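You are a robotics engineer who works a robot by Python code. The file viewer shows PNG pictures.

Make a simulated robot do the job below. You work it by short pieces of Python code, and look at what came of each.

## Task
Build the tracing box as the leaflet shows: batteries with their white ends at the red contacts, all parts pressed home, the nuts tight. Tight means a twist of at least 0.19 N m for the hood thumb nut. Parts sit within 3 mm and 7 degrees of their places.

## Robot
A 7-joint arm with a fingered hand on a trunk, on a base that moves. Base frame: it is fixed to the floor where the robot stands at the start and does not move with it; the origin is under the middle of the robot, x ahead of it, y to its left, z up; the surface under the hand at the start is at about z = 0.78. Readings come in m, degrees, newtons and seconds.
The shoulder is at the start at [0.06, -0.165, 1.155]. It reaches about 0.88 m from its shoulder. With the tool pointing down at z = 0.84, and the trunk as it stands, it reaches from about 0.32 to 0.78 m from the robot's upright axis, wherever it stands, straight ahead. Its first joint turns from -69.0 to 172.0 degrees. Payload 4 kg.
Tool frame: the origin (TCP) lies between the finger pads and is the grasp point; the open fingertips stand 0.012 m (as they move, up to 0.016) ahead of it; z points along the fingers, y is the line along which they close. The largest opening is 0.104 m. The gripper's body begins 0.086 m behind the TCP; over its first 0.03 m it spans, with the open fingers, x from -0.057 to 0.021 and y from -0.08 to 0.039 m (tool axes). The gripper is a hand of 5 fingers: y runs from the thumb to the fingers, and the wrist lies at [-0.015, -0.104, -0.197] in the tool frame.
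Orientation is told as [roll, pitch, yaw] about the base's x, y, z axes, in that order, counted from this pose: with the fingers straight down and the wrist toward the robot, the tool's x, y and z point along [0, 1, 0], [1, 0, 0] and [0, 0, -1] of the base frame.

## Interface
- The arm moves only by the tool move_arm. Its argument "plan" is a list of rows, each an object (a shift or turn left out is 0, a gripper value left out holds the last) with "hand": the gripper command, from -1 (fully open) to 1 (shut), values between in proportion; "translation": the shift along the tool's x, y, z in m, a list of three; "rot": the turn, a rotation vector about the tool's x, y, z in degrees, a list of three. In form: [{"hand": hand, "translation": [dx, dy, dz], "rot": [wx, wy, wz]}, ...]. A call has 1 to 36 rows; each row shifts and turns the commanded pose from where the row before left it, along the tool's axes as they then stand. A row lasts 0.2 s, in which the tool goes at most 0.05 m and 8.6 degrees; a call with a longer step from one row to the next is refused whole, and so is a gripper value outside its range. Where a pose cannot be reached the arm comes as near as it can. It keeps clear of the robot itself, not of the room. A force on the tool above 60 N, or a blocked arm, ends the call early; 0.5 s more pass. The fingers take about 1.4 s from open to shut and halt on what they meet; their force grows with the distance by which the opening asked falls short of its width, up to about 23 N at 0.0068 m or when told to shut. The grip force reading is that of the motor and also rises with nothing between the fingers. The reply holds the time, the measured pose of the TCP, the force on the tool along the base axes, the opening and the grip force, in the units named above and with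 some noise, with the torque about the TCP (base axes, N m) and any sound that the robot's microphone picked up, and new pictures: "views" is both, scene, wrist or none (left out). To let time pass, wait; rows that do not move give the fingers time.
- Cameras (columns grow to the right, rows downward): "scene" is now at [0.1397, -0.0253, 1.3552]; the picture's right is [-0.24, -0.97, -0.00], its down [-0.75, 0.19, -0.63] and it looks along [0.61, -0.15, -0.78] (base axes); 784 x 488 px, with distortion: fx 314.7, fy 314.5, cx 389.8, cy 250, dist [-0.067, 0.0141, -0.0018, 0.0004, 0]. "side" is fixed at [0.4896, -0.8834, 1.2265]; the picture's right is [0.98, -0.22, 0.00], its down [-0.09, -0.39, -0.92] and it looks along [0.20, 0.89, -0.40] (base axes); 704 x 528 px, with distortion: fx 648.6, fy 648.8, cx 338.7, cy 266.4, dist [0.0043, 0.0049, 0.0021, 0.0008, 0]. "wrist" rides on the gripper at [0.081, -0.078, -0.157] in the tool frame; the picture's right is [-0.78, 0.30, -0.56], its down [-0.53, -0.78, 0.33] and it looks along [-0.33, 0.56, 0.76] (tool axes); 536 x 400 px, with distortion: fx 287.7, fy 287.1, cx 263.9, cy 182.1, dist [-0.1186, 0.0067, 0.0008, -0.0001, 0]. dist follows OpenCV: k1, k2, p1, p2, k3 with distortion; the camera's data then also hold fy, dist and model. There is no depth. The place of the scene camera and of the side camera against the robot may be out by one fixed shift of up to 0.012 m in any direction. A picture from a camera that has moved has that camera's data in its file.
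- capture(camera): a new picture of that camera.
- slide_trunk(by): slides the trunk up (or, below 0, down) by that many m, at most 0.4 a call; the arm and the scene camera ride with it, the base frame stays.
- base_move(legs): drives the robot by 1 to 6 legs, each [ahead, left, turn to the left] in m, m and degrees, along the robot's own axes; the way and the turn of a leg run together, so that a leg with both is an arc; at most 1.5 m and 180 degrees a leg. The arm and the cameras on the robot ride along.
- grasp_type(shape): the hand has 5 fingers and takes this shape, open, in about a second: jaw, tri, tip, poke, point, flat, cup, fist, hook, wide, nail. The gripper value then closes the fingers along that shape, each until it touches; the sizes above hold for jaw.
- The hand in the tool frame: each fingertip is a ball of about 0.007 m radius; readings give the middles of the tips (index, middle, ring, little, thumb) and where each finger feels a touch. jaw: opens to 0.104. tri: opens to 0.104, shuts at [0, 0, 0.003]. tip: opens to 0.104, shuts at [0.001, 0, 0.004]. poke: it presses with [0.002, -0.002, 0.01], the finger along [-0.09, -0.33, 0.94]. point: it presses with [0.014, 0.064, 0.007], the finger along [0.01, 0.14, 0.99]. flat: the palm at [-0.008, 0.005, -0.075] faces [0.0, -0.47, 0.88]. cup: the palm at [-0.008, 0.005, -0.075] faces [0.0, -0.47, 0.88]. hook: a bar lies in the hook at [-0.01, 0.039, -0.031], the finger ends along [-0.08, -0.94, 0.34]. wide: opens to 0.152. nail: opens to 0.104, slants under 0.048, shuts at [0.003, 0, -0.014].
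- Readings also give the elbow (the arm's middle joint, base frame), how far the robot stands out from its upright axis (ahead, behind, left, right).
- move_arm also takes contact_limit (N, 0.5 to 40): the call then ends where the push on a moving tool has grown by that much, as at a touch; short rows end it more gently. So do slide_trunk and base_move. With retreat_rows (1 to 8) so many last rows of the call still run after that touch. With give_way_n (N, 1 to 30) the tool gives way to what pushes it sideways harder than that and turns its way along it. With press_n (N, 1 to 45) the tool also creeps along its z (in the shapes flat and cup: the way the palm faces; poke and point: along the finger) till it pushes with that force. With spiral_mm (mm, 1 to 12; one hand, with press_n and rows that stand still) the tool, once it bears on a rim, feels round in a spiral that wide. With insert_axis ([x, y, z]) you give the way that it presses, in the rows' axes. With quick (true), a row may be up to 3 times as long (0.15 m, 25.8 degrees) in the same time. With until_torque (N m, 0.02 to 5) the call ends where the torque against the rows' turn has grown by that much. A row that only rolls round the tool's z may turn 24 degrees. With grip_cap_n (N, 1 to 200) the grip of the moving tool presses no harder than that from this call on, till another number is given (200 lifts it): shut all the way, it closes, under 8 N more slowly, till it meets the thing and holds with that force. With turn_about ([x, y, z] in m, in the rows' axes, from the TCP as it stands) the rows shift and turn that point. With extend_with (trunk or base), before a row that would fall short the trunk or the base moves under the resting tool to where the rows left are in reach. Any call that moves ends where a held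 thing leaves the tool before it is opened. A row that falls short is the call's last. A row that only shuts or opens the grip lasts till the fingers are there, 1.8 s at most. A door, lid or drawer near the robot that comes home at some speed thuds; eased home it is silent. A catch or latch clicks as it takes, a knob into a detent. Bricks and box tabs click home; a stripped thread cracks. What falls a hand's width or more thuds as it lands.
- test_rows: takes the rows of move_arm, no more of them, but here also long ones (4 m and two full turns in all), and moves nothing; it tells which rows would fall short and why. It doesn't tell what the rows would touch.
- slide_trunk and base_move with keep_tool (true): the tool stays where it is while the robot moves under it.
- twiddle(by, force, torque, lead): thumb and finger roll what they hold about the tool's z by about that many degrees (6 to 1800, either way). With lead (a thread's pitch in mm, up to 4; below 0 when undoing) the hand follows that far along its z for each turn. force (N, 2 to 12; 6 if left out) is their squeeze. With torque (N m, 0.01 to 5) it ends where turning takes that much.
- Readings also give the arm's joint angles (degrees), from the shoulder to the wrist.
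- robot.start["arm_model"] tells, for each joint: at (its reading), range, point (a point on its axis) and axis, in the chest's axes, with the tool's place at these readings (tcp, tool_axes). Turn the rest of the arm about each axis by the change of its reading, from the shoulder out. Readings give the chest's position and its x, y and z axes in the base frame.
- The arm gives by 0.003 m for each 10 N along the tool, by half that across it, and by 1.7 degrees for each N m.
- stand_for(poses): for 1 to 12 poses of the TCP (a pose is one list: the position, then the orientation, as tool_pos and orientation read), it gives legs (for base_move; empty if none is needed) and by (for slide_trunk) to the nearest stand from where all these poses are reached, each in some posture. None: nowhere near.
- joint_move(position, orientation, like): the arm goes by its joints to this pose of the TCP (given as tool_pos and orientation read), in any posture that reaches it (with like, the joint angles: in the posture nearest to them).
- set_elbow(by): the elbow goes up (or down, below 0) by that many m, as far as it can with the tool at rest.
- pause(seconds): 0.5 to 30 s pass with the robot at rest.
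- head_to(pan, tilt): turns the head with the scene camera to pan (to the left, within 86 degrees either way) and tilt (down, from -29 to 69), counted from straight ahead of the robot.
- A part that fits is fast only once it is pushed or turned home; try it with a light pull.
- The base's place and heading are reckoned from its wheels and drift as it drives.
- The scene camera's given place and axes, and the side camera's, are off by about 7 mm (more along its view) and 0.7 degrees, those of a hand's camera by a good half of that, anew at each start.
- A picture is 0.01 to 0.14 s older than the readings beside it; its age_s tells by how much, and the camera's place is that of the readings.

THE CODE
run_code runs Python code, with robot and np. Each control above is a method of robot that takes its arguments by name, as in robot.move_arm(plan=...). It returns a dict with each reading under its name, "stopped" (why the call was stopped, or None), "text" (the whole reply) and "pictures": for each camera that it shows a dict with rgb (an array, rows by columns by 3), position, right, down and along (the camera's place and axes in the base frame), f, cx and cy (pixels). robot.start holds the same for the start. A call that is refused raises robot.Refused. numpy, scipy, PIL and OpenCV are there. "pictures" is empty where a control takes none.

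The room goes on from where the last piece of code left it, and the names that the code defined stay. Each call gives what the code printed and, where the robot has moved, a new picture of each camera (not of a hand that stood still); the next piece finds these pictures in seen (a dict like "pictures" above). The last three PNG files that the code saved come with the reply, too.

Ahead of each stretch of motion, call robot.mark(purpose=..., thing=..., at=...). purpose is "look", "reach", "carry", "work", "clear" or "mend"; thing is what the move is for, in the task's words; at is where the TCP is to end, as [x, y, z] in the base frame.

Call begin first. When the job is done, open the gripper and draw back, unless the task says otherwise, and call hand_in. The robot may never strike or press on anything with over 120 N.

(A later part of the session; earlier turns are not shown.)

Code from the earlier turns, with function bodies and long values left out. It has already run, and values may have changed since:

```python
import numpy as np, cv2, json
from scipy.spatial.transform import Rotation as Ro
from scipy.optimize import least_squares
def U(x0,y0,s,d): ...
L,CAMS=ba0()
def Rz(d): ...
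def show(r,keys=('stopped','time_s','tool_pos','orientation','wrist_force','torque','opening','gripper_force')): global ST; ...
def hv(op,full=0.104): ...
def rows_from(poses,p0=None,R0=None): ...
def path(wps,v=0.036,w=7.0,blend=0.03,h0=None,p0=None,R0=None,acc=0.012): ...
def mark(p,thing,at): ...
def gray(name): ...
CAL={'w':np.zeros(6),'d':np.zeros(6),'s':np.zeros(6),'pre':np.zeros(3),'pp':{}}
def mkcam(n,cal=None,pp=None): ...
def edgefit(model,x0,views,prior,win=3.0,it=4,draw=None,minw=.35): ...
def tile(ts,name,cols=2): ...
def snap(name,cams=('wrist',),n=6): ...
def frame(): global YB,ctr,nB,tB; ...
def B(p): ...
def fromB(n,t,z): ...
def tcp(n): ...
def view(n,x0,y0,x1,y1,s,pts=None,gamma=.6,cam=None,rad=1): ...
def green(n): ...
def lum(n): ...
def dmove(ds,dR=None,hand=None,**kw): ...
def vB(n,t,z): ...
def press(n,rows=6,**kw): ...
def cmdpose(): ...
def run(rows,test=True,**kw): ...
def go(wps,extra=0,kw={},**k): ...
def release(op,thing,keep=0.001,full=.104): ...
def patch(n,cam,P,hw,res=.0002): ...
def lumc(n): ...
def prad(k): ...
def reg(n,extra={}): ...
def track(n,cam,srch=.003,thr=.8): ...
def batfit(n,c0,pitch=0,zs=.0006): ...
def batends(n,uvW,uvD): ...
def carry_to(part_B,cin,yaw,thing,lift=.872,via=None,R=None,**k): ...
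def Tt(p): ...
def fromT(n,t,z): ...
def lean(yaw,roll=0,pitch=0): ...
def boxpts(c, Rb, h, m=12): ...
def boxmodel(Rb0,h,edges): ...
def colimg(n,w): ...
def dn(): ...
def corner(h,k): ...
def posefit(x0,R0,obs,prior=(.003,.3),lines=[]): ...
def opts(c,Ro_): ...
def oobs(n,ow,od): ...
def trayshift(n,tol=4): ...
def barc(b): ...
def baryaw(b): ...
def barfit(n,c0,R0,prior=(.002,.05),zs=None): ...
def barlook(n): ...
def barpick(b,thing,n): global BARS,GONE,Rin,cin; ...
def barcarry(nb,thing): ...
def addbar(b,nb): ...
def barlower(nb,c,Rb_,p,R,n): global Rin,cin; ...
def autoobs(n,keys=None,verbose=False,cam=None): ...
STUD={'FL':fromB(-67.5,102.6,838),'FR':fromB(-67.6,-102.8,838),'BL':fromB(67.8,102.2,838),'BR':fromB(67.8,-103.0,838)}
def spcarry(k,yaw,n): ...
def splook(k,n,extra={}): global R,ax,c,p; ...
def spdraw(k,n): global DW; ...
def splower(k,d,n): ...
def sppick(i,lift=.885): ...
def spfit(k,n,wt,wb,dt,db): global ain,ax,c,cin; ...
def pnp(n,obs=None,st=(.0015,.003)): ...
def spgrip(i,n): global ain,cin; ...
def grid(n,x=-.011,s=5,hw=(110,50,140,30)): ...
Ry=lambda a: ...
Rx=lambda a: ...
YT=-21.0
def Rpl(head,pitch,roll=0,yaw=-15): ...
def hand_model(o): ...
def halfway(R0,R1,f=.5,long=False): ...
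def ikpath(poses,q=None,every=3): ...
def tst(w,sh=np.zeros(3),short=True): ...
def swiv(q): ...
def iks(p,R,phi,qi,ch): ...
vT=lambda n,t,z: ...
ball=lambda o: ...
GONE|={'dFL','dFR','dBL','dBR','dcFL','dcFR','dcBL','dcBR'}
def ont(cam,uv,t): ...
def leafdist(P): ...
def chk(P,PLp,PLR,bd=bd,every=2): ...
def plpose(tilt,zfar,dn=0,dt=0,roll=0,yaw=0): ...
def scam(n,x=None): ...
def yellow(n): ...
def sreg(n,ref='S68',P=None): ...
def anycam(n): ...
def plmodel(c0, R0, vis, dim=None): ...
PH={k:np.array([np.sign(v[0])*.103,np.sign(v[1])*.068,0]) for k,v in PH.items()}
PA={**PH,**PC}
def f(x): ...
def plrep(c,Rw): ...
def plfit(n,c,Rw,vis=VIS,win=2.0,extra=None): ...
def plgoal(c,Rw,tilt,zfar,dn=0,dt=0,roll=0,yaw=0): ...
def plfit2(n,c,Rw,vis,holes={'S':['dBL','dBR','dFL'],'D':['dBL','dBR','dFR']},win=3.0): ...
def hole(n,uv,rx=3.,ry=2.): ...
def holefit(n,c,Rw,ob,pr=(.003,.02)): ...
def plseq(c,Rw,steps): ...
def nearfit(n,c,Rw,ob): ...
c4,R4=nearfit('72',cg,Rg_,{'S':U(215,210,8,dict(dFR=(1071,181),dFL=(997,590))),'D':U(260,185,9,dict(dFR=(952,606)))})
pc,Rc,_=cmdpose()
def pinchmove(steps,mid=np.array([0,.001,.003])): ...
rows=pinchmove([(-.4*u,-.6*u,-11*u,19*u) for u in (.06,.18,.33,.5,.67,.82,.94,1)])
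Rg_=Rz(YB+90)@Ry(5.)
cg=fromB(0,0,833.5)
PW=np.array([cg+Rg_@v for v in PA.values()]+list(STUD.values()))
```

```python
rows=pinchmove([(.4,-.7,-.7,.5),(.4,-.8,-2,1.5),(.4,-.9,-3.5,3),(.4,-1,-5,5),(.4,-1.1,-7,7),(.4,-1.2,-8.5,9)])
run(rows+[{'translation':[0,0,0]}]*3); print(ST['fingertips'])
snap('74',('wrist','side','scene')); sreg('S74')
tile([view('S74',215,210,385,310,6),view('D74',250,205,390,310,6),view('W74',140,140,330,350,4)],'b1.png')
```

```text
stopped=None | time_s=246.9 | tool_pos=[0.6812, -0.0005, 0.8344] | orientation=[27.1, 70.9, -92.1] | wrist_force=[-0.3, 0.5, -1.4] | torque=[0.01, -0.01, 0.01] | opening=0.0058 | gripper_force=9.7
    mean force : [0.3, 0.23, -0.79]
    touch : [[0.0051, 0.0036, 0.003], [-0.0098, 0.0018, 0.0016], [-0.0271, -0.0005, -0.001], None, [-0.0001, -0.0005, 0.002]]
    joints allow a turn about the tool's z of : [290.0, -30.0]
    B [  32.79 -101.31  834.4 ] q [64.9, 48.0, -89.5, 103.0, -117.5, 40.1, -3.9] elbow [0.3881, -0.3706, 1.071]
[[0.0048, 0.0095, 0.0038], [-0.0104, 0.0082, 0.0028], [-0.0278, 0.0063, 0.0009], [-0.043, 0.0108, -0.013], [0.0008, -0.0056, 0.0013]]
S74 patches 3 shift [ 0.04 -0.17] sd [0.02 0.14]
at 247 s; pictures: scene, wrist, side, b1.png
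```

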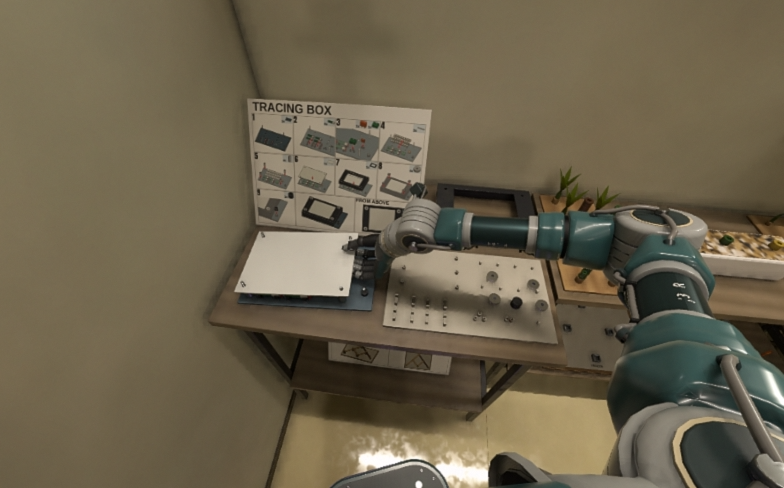

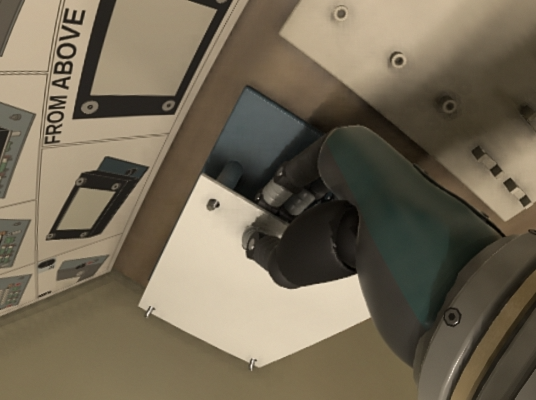

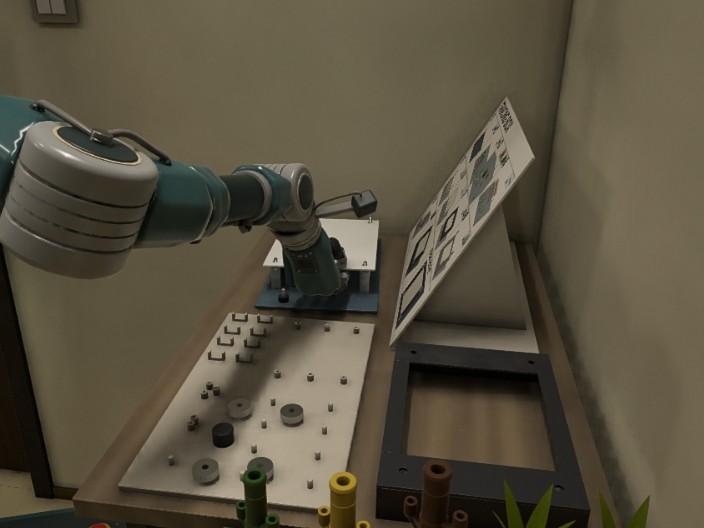

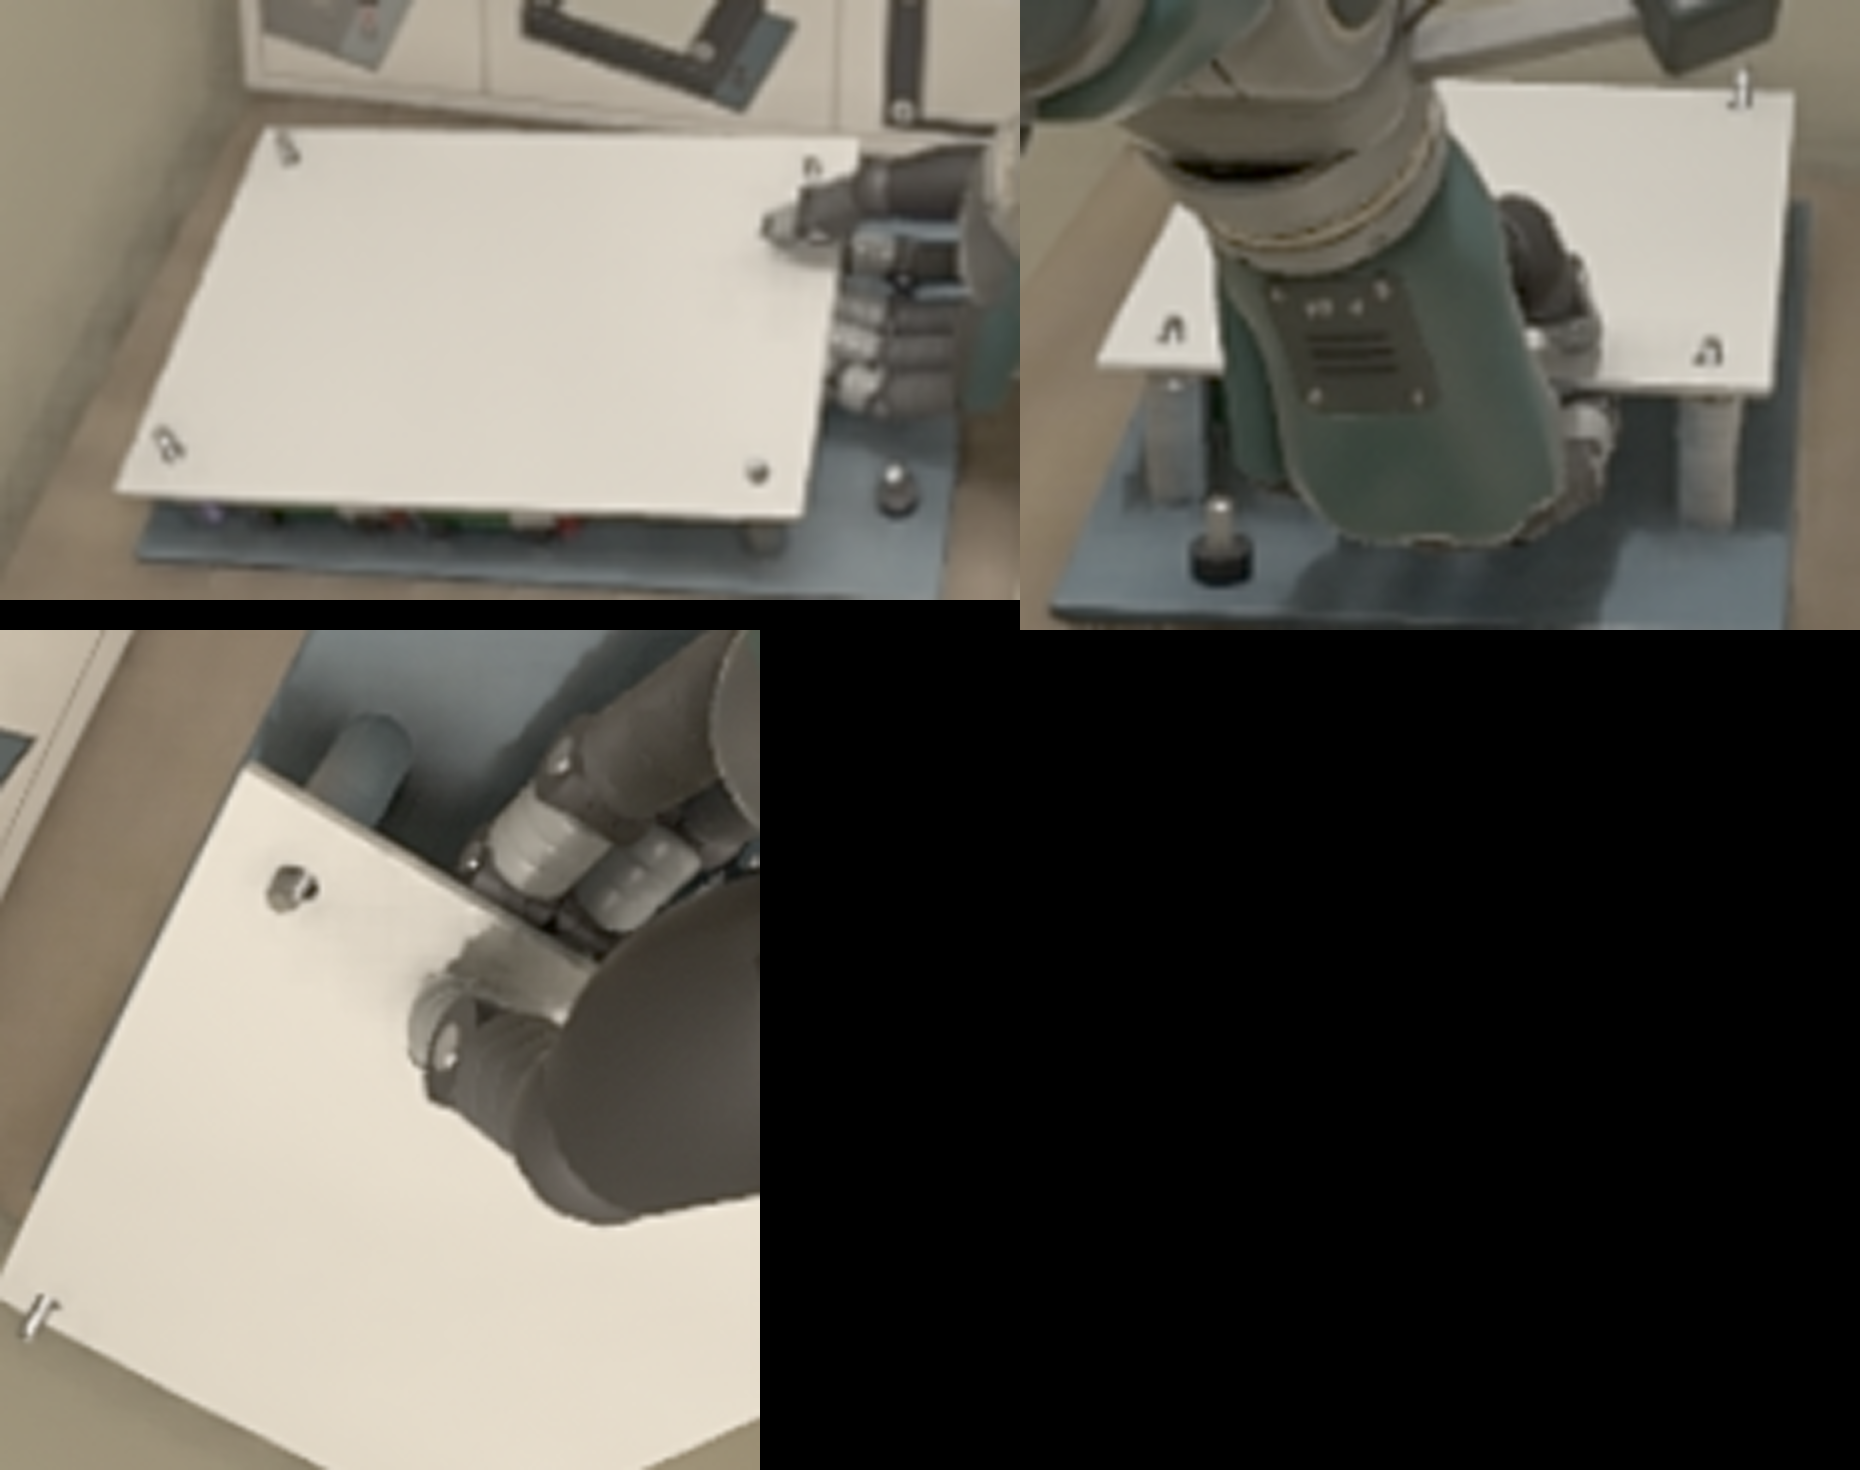

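```python
mark('clear','diffuser',fromB(32,-135,832))
h=hv(.012)
rows=pinchmove([(0,0,-1,3,h),(0,-1,-2.5,7,h),(0,-3,-4,11,h),(0,-7,-5.5,13,h),(0,-15,-6,13,h),(0,-25,-5.5,13,h),(0,-33,-4,13,h),(0,-37,-2,13,h)])
run(rows+[{'translation':[0,0,0]}]*1); print(ST['fingertips'])
snap('75',('wrist','side','scene')); sreg('S75')
Rg_=Rz(YB+90); cg=fromB(0,0,824.5)
PW=np.array([cg+Rg_@v for v in PA.values()]+list(STUD.values()))
tile([view('S75',215,210,385,310,6,pts=PW,cam=scam('S75')),view('D75',250,205,390,310,6,pts=PW),view('W75',130,140,380,390,4,pts=PW)],'b1.png')
tile([view('D75',365,330,600,528,7)],'b2.png')
```

```text
stopped=None | time_s=248.8 | tool_pos=[0.6692, -0.0345, 0.8298] | orientation=[20.6, 58.0, -97.8] | wrist_force=[0.8, 0.4, -0.2] | torque=[0.0, 0.01, 0.0] | opening=0.0103 | gripper_force=0.0
    joints allow a turn about the tool's z of : [320.0, -40.0]
    B [  31.4  -137.34  829.8 ] q [69.7, 48.7, -91.4, 105.3, -117.1, 54.2, -4.2] elbow [0.3945, -0.3716, 1.0882]
[[0.0072, 0.0129, 0.0037], [-0.01, 0.0137, 0.0035], [-0.0269, 0.0141, 0.0002], [-0.0435, 0.0154, -0.0129], [-0.0005, -0.0129, 0.0034]]
S75 patches 4 shift [ 0.04 -0.07] sd [0.07 0.17]
at 249 s; pictures: scene, wrist, side, b1.png, b2.png
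```

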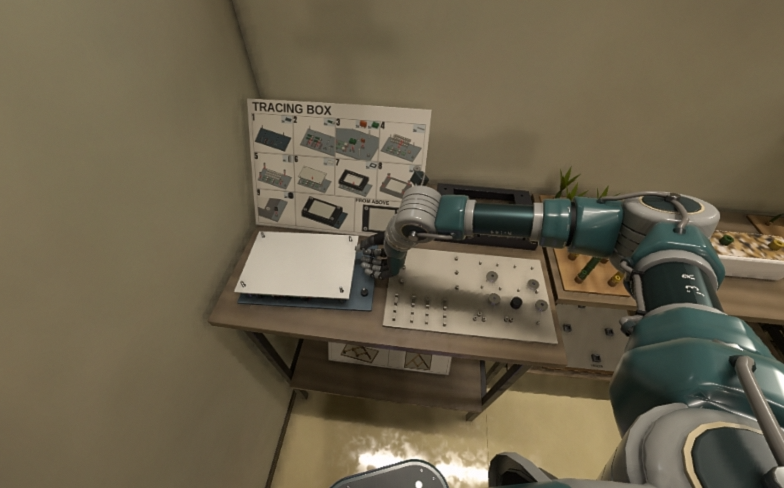

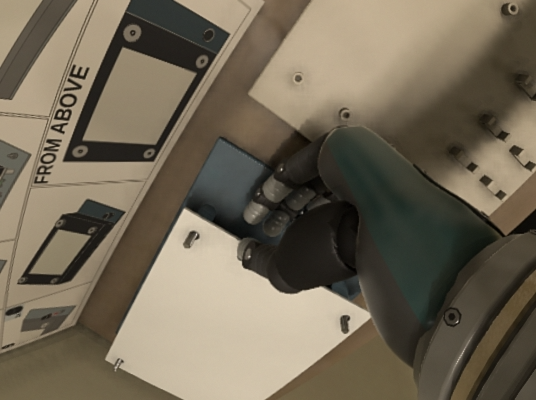

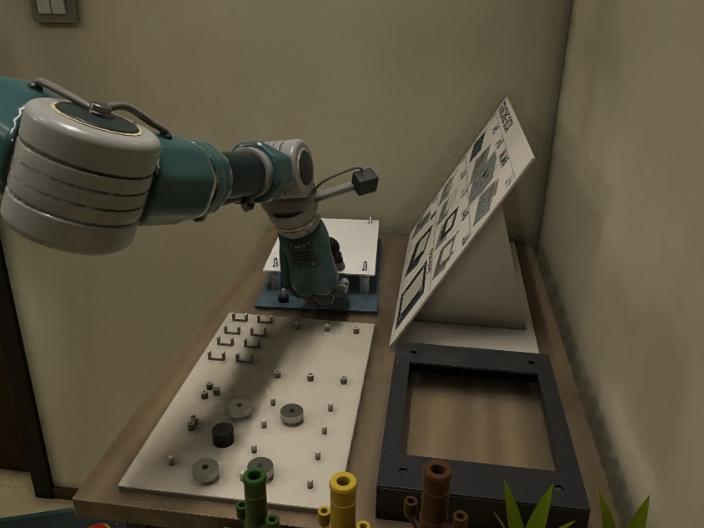

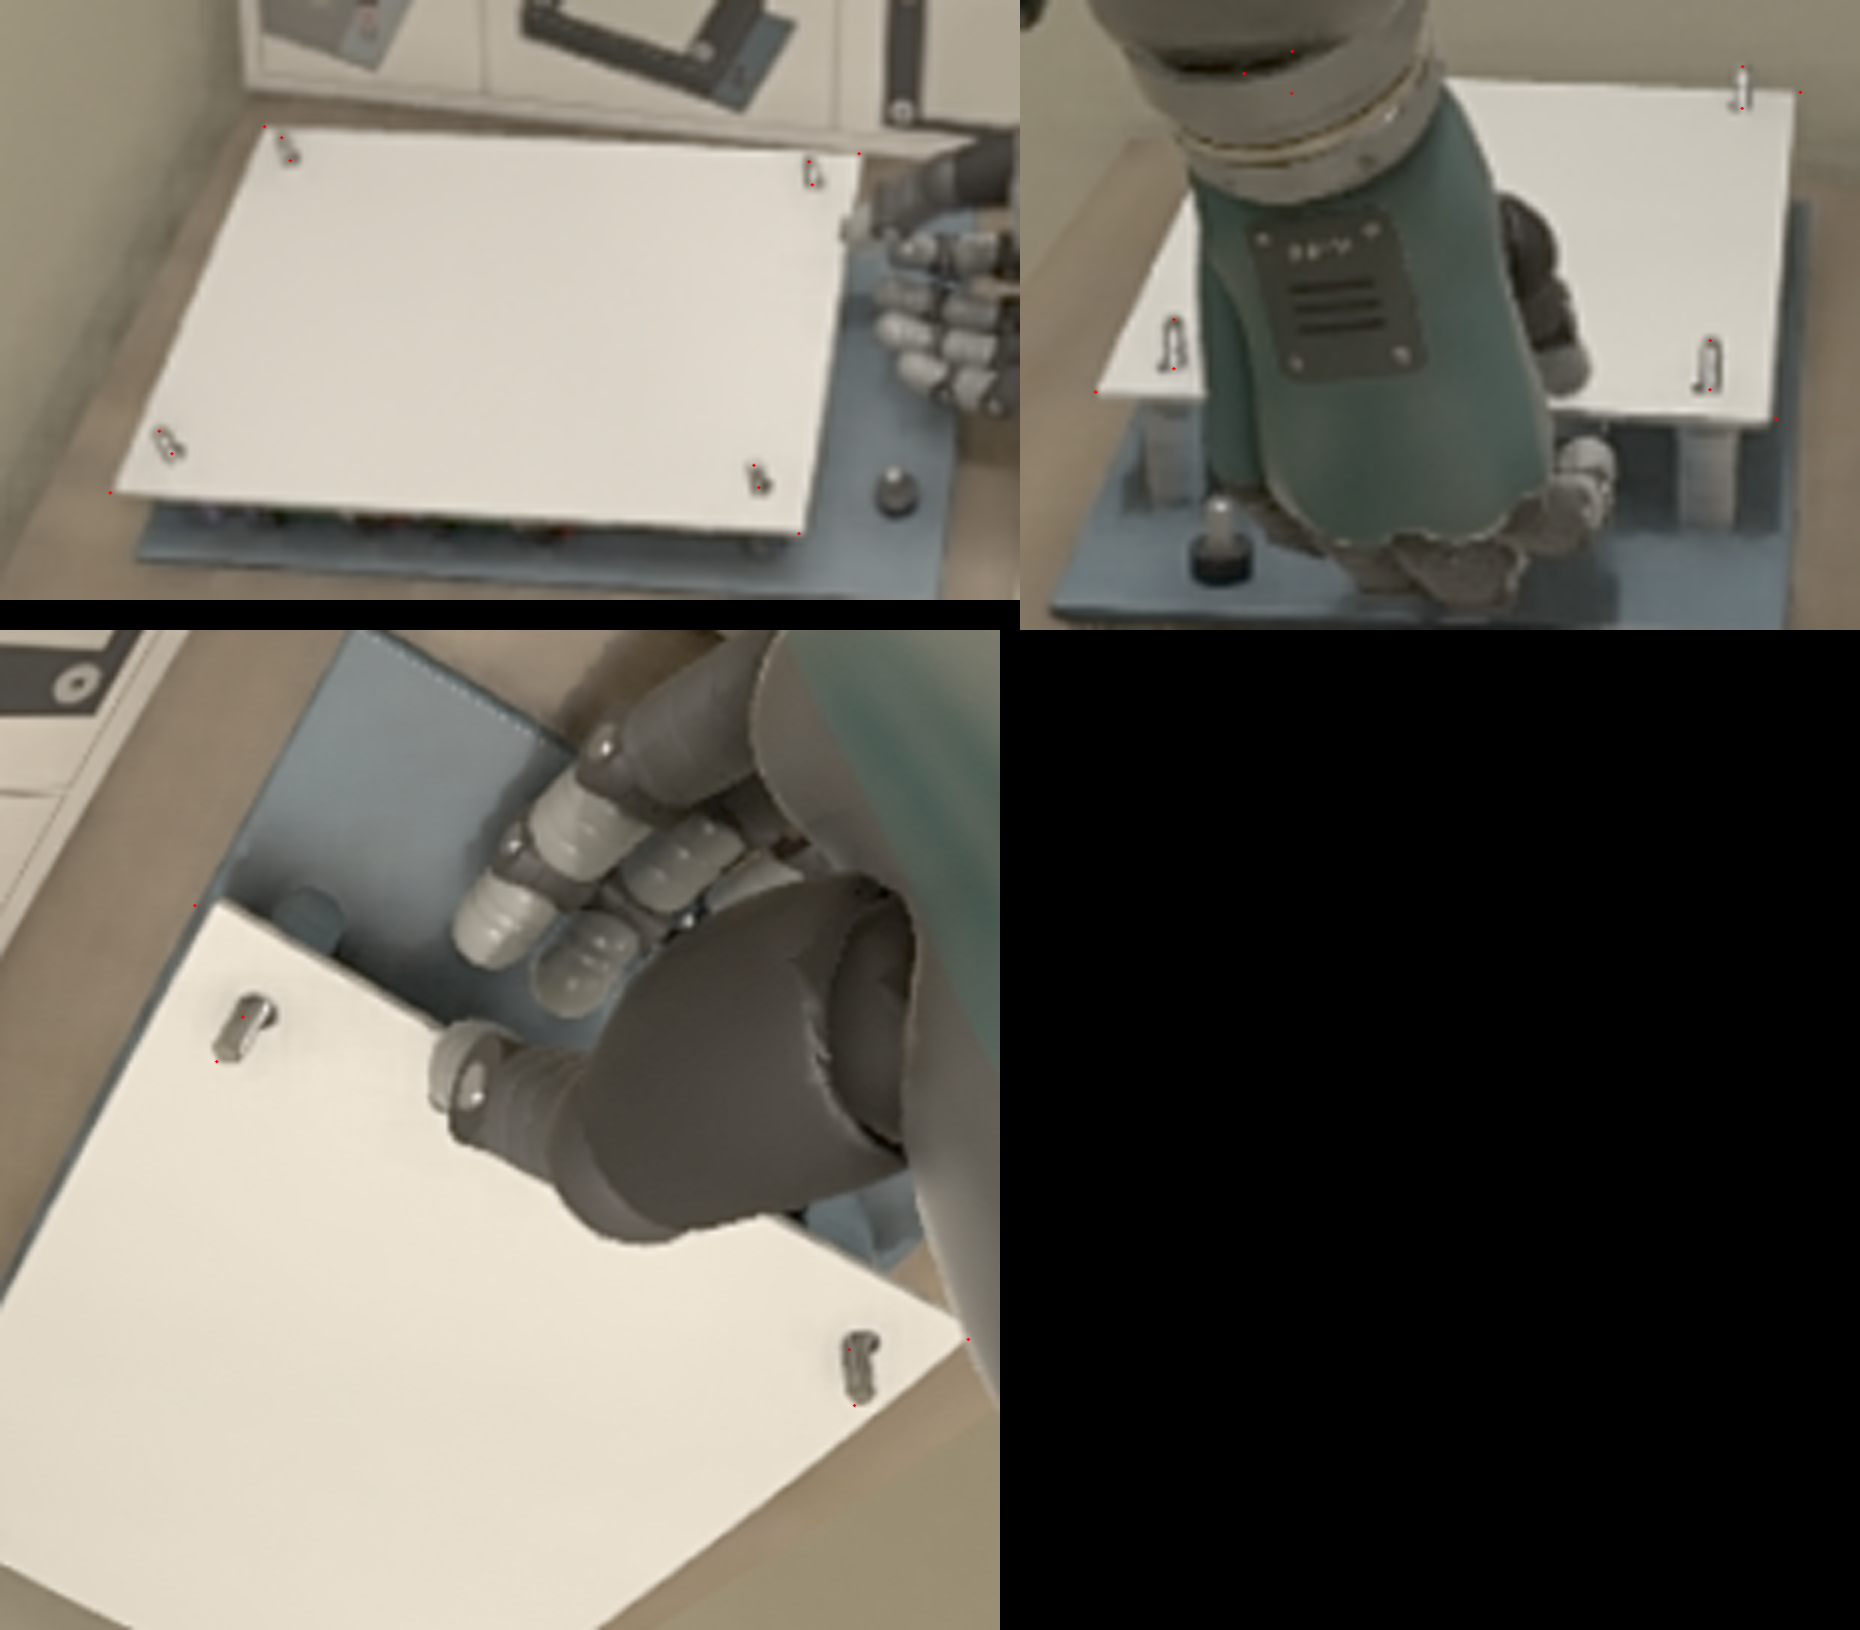

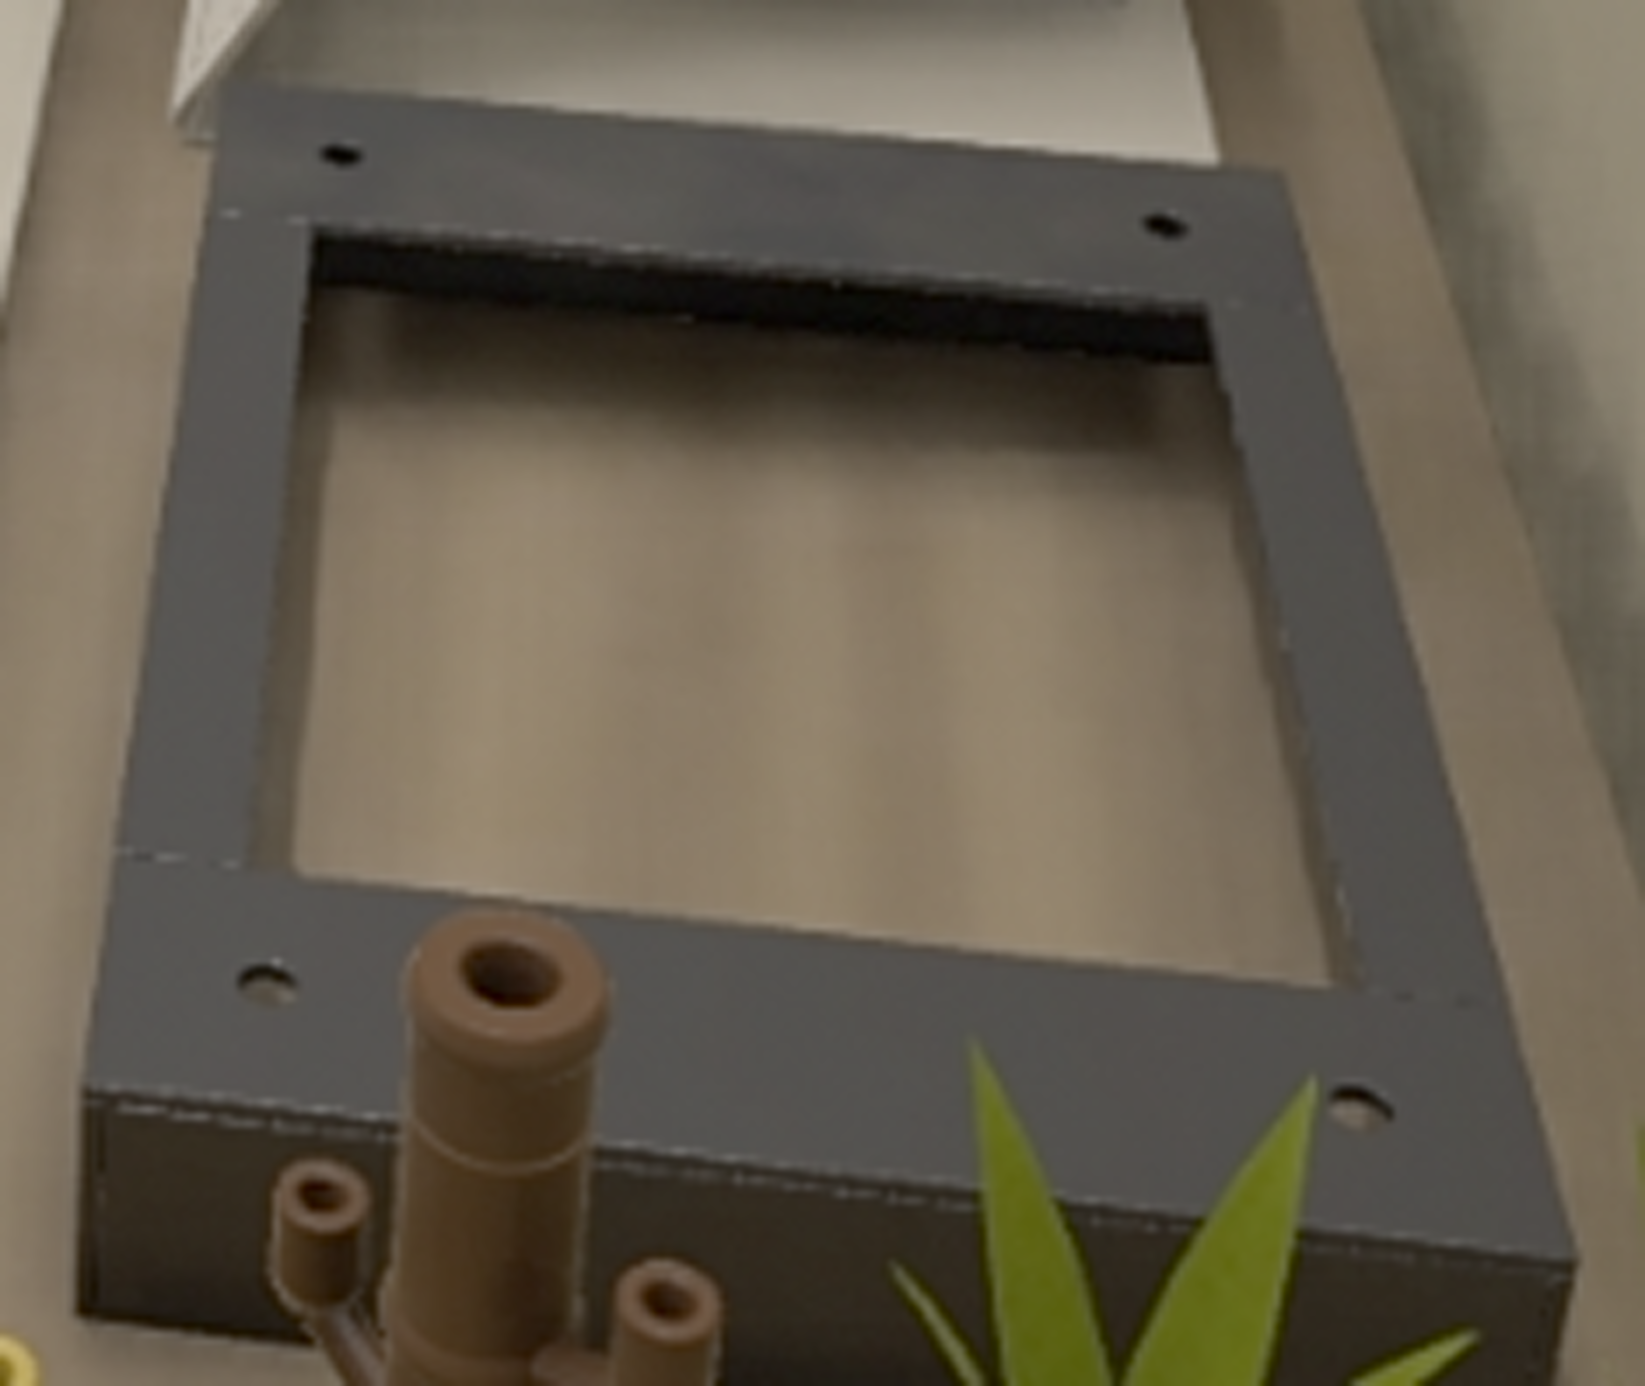

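```python
cam=mkcam('D75')
ob=U(365,330,7,dict(oFL=(222,85),oBL=(1285,172),oBR=(1578,1255),oFR=(84,1088),wFL=(310,228),wBL=(1208,305),wBR=(1368,992),wFR=(245,865),hFL=(341,154),hBL=(1165,225),hBR=(1361,1108),hFR=(268,984)))
HP={k:np.ravel(cam.onz(v,.8195)) for k,v in ob.items()}
for k,v in HP.items(): print(k,Tt(v))
print('bottom FR',[ (z,cam.proj(np.r_[HP['oFR'][:2],z])[0].round(1)) for z in(.780,.782,.784)],U(365,330,7,dict(a=(78,1315))))
p0,R0,_=cmdpose()
for pit in (80,75,70):
    Rh=Rpl(YT,pit,0,0); Rh2=Rpl(YB,pit,0,0); g=fromT(741,-74.5,814.5)
    w=[(p0+vB(0,-25,45),R0),(fromT(700,40,900),halfway(R0,Rh,.5)),(g+[0,0,.05],Rh),(g,Rh),(g+[0,0,.06],Rh),(fromT(600,-70,895),Rh),(fromT(545,60,895),Rh),(fromB(-81,0,895),Rh2),(fromB(-81,0,828),Rh2)]
    print(pit,tst(w))
    if pit==75: ikpath(path(w,p0=p0,R0=R0),every=4)
```

```text
oFL [732.8   47.88 819.5 ]
oBL [912.3   48.02 819.5 ]
oBR [ 911.67 -199.36  819.5 ]
oFR [ 732.4 -199.8  819.5]
wFL [750.31   4.04 819.5 ]
wBL [894.22   4.21 819.5 ]
wBR [ 894.12 -156.5   819.5 ]
wFR [ 749.67 -154.98  819.5 ]
hFL [754.34  28.2  819.5 ]
hBL [890.24  27.65 819.5 ]
hBR [ 889.9  -178.17  819.5 ]
hFR [ 754.05 -177.43  819.5 ]
bottom FR [(0.78, array([375.3, 519.2])), (0.782, array([375.3, 517.5])), (0.784, array([375.4, 515.8]))] {'a': array([375.6429, 517.3571])}
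80 every row is in reach
75 every row is in reach
0 [638.27 203.73 838.81] [  64.   49.  -83.  105. -117.   58.   -8.] 0.0 0.0
4 [658.47 138.26 883.91] [  73.   57.  -85.  108. -106.   67.    0.] 0.0 0.0
8 [692.06  58.78 896.92] [ 83.  58. -91.  99. -93.  78.  13.] 0.0 0.0
12 [717.43  -8.68 884.91] [ 88.  56. -98.  84. -83.  86.  23.] 0.0 0.0
16 [739.58 -70.54 861.56] [  87.   49. -103.   60.  -73.   94.   30.] 0.0 0.0
20 [714.72 -73.66 878.22] [  89.   54. -104.   70.  -72.   94.   35.] 0.0 0.0
24 [590.4  -46.82 894.97] [ 89.  66. -99. 103. -74.  92.  57.] 0.0 0.0
28 [542.47  84.75 895.  ] [  90.   49. -100.  107.  -72.   85.   76.] 0.0 0.0
32 [527.68 225.01 895.  ] [  91.   26. -101.   93.  -68.   81.   82.] 0.0 0.0
36 [515.93 337.01 870.08] [  86.    6. -100.   72.  -68.   82.   80.] 0.0 0.0
39 [515.91 337.24 828.  ] [ 81.   6. -99.  69. -73.  81.  78.] 0.0 0.0
70 every row is in reach
at 249 s; pictures: scene, wrist, side
```

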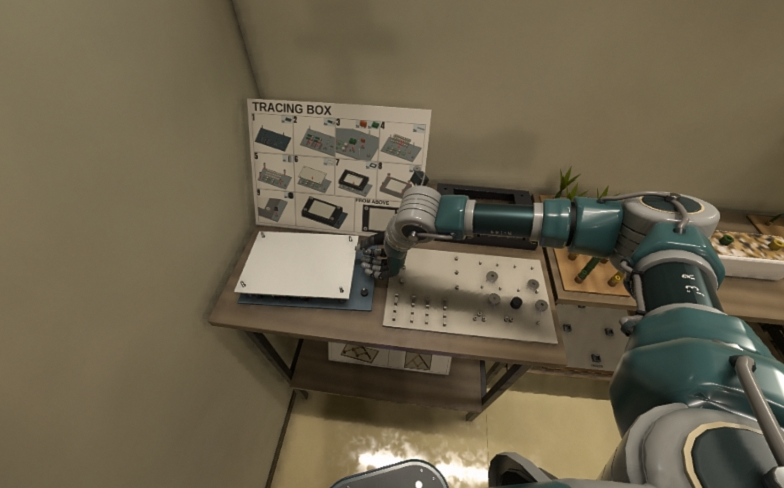

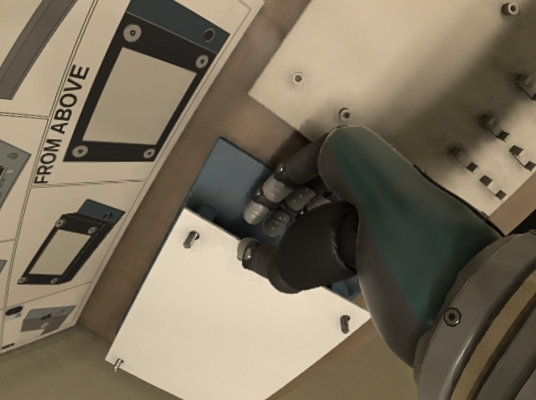

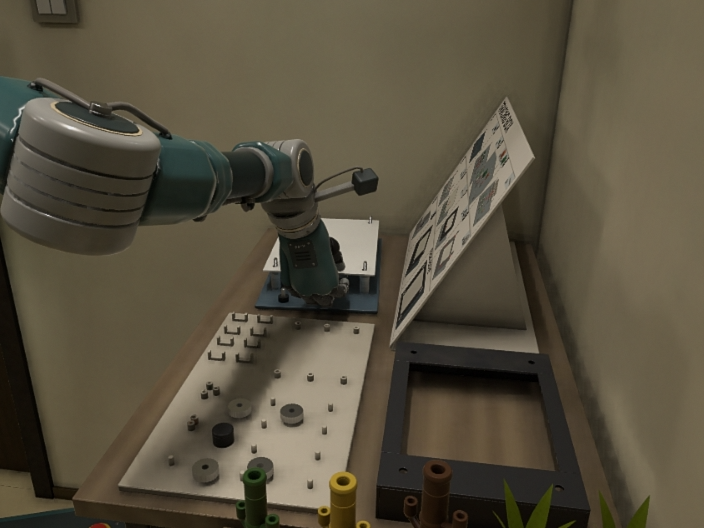

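```python
p0,R0,_=cmdpose(); Rh=Rpl(YT,76,0,0); g=fromT(740.4,-75,814)
w=[(p0+vB(0,-22,40),R0,hv(.014)),(fromT(690,30,895),halfway(R0,Rh,.55),hv(.03)),(g+[0,0,.045],Rh,hv(.036)),(g,Rh,hv(.036))]
P=path(w,p0=p0,R0=R0,h0=hv(.012),w=8)
hm=hand_model(.03)
print(len(P),[round(min(leafdist([p_+R_@v])-r_ for v,r_ in hm.values())*1e3) for p_,R_,_ in P])
mark('reach','hood',g)
run(rows_from(P,p0,R0)+[{'translation':[0,0,0]}],grip_cap_n=200)
snap('76',('wrist','side')); p,R=reg('W76'); print(Tt(p))
for f in ST['fingertips']: print(Tt(p+R@np.array(f)))
u,v=mkcam('D76').proj(p)[0].astype(int)
tile([view('D76',u-70,v-90,u+70,v+60,6,pts=np.array([p+R@np.array(f) for f in ST['fingertips']])),view('W76',100,100,350,330,4,pts=np.array(list(HP.values())))],'b1.png')
```

```text
19 [73, 79, 86, 86, 86, 84, 84, 83, 82, 84, 89, 98, 111, 119, 124, 123, 120, 117, 116]
stopped=None | time_s=253.6 | tool_pos=[0.6644, -0.3361, 0.8151] | orientation=[0.0, 13.9, 159.2] | wrist_force=[-0.1, -0.8, 0.2] | torque=[-0.02, 0.02, -0.04] | opening=0.0348 | gripper_force=0.1
    joints allow a turn about the tool's z of : [120.0, -170.0]
    B [ 116.08 -426.85  815.1 ] q [74.9, 47.1, -87.4, 55.9, -82.8, 97.3, 29.2] elbow [0.4052, -0.3639, 1.1069]
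W76 used ['hFL'] +led 0 bad [] res 0.03 pp [ 3.2 -1.5 -1.  -0.3  0.2 -0.8] tcpB [ 119.55 -427.34  814.06] [  0.02  13.9  159.16]
[744.21 -75.94 814.06]
[720.72 -81.81 804.54]
[720.44 -65.11 804.68]
[719.84 -48.31 807.32]
[715.12 -33.12 819.55]
[769.44 -76.07 817.42]
at 254 s; pictures: scene, wrist, side, b1.png
```

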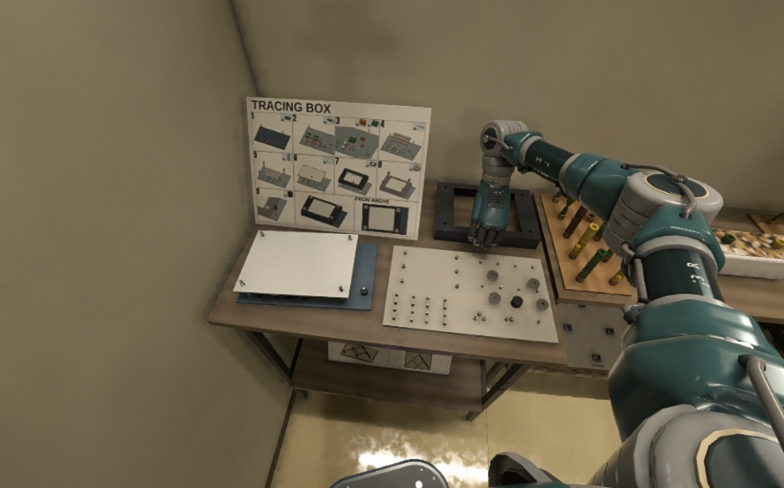

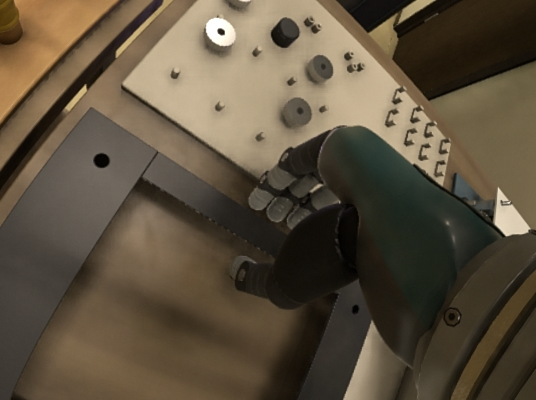

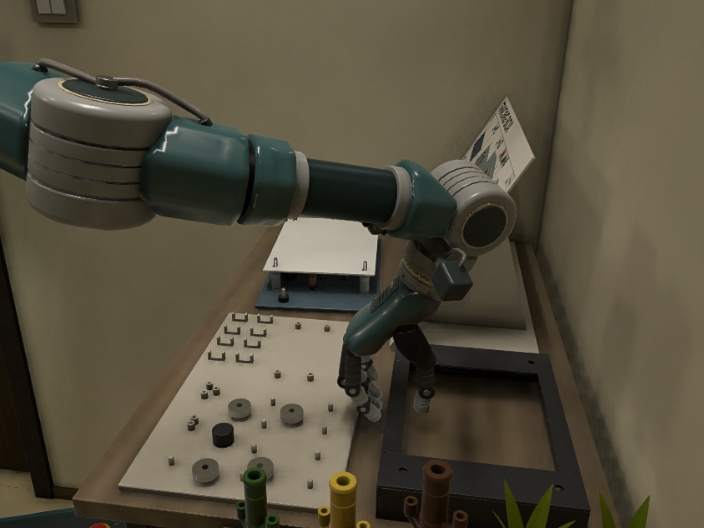

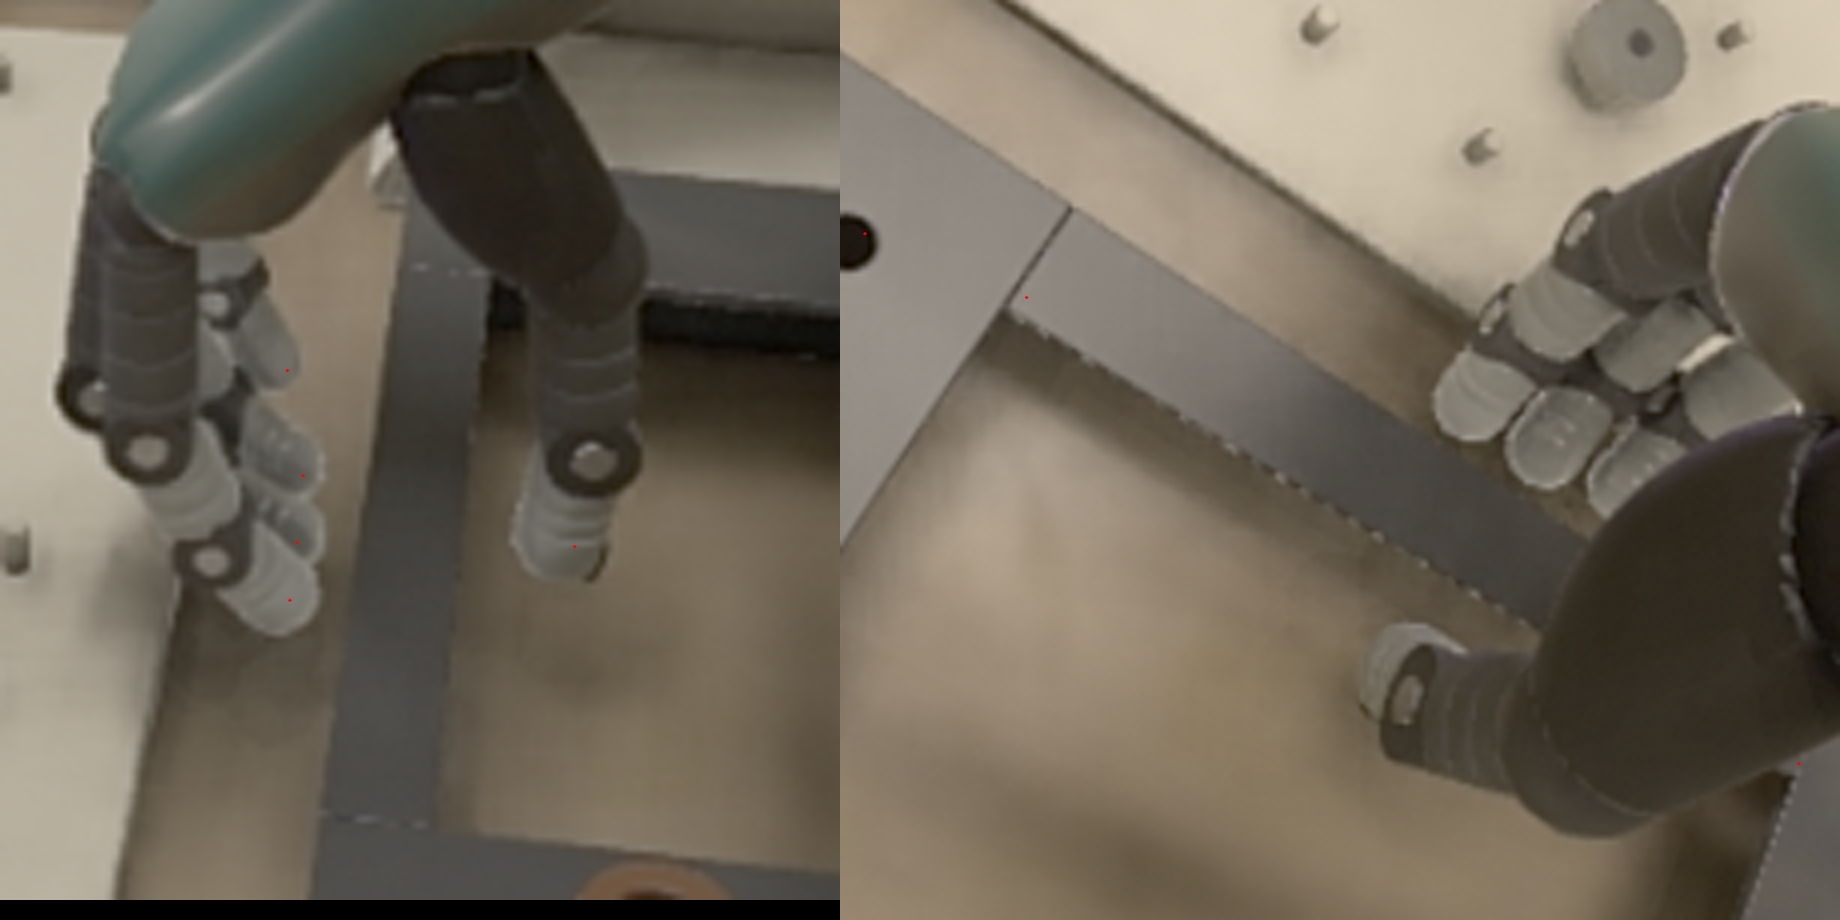

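```python
for i in '1234': L['pg'+i]=np.r_[L['sp'+i][:2],.797]; GONE.add('pg'+i)
ex={'hFR':hole('W76',(101,160),11,11),'hFL':hole('W76',(355,309),6,6)}
ex.update(U(100,100,4,dict(pg2=(1486-840,141),pg1=(1742-840,30),pg3=(1325-840,16),n2=(1641-840,41))))
CAL['pp']['W76'],e=pnp('W76',ex); p,R=tcp('W76'); print(e,CAL['pp']['W76']*1e3,Tt(p))
for f in ST['fingertips']: print(Tt(p+R@np.array(f)))
u,v=mkcam('D76').proj(p)[0].astype(int)
tile([view('D76',u-50,v-40,u+50,v+30,8,pts=np.array([p+R@np.array(f) for f in ST['fingertips']])),view('W76',70,0,380,330,3,pts=np.array(list(HP.values())+[L[k] for k in('pg1','pg2','pg3','pg4','n1','n2','n3','n4','knob')]))],'b1.png')
```

```text
0.4177741566970923 [ 1.554   0.8711  0.0891 -2.2382  1.9437 -2.9125] [741.86 -74.31 815.19]
[718.35 -80.15 805.7 ]
[718.1  -63.45 805.8 ]
[717.54 -46.64 808.4 ]
[712.87 -31.41 820.6 ]
[767.09 -74.48 818.52]
at 254 s; pictures: b1.png
```

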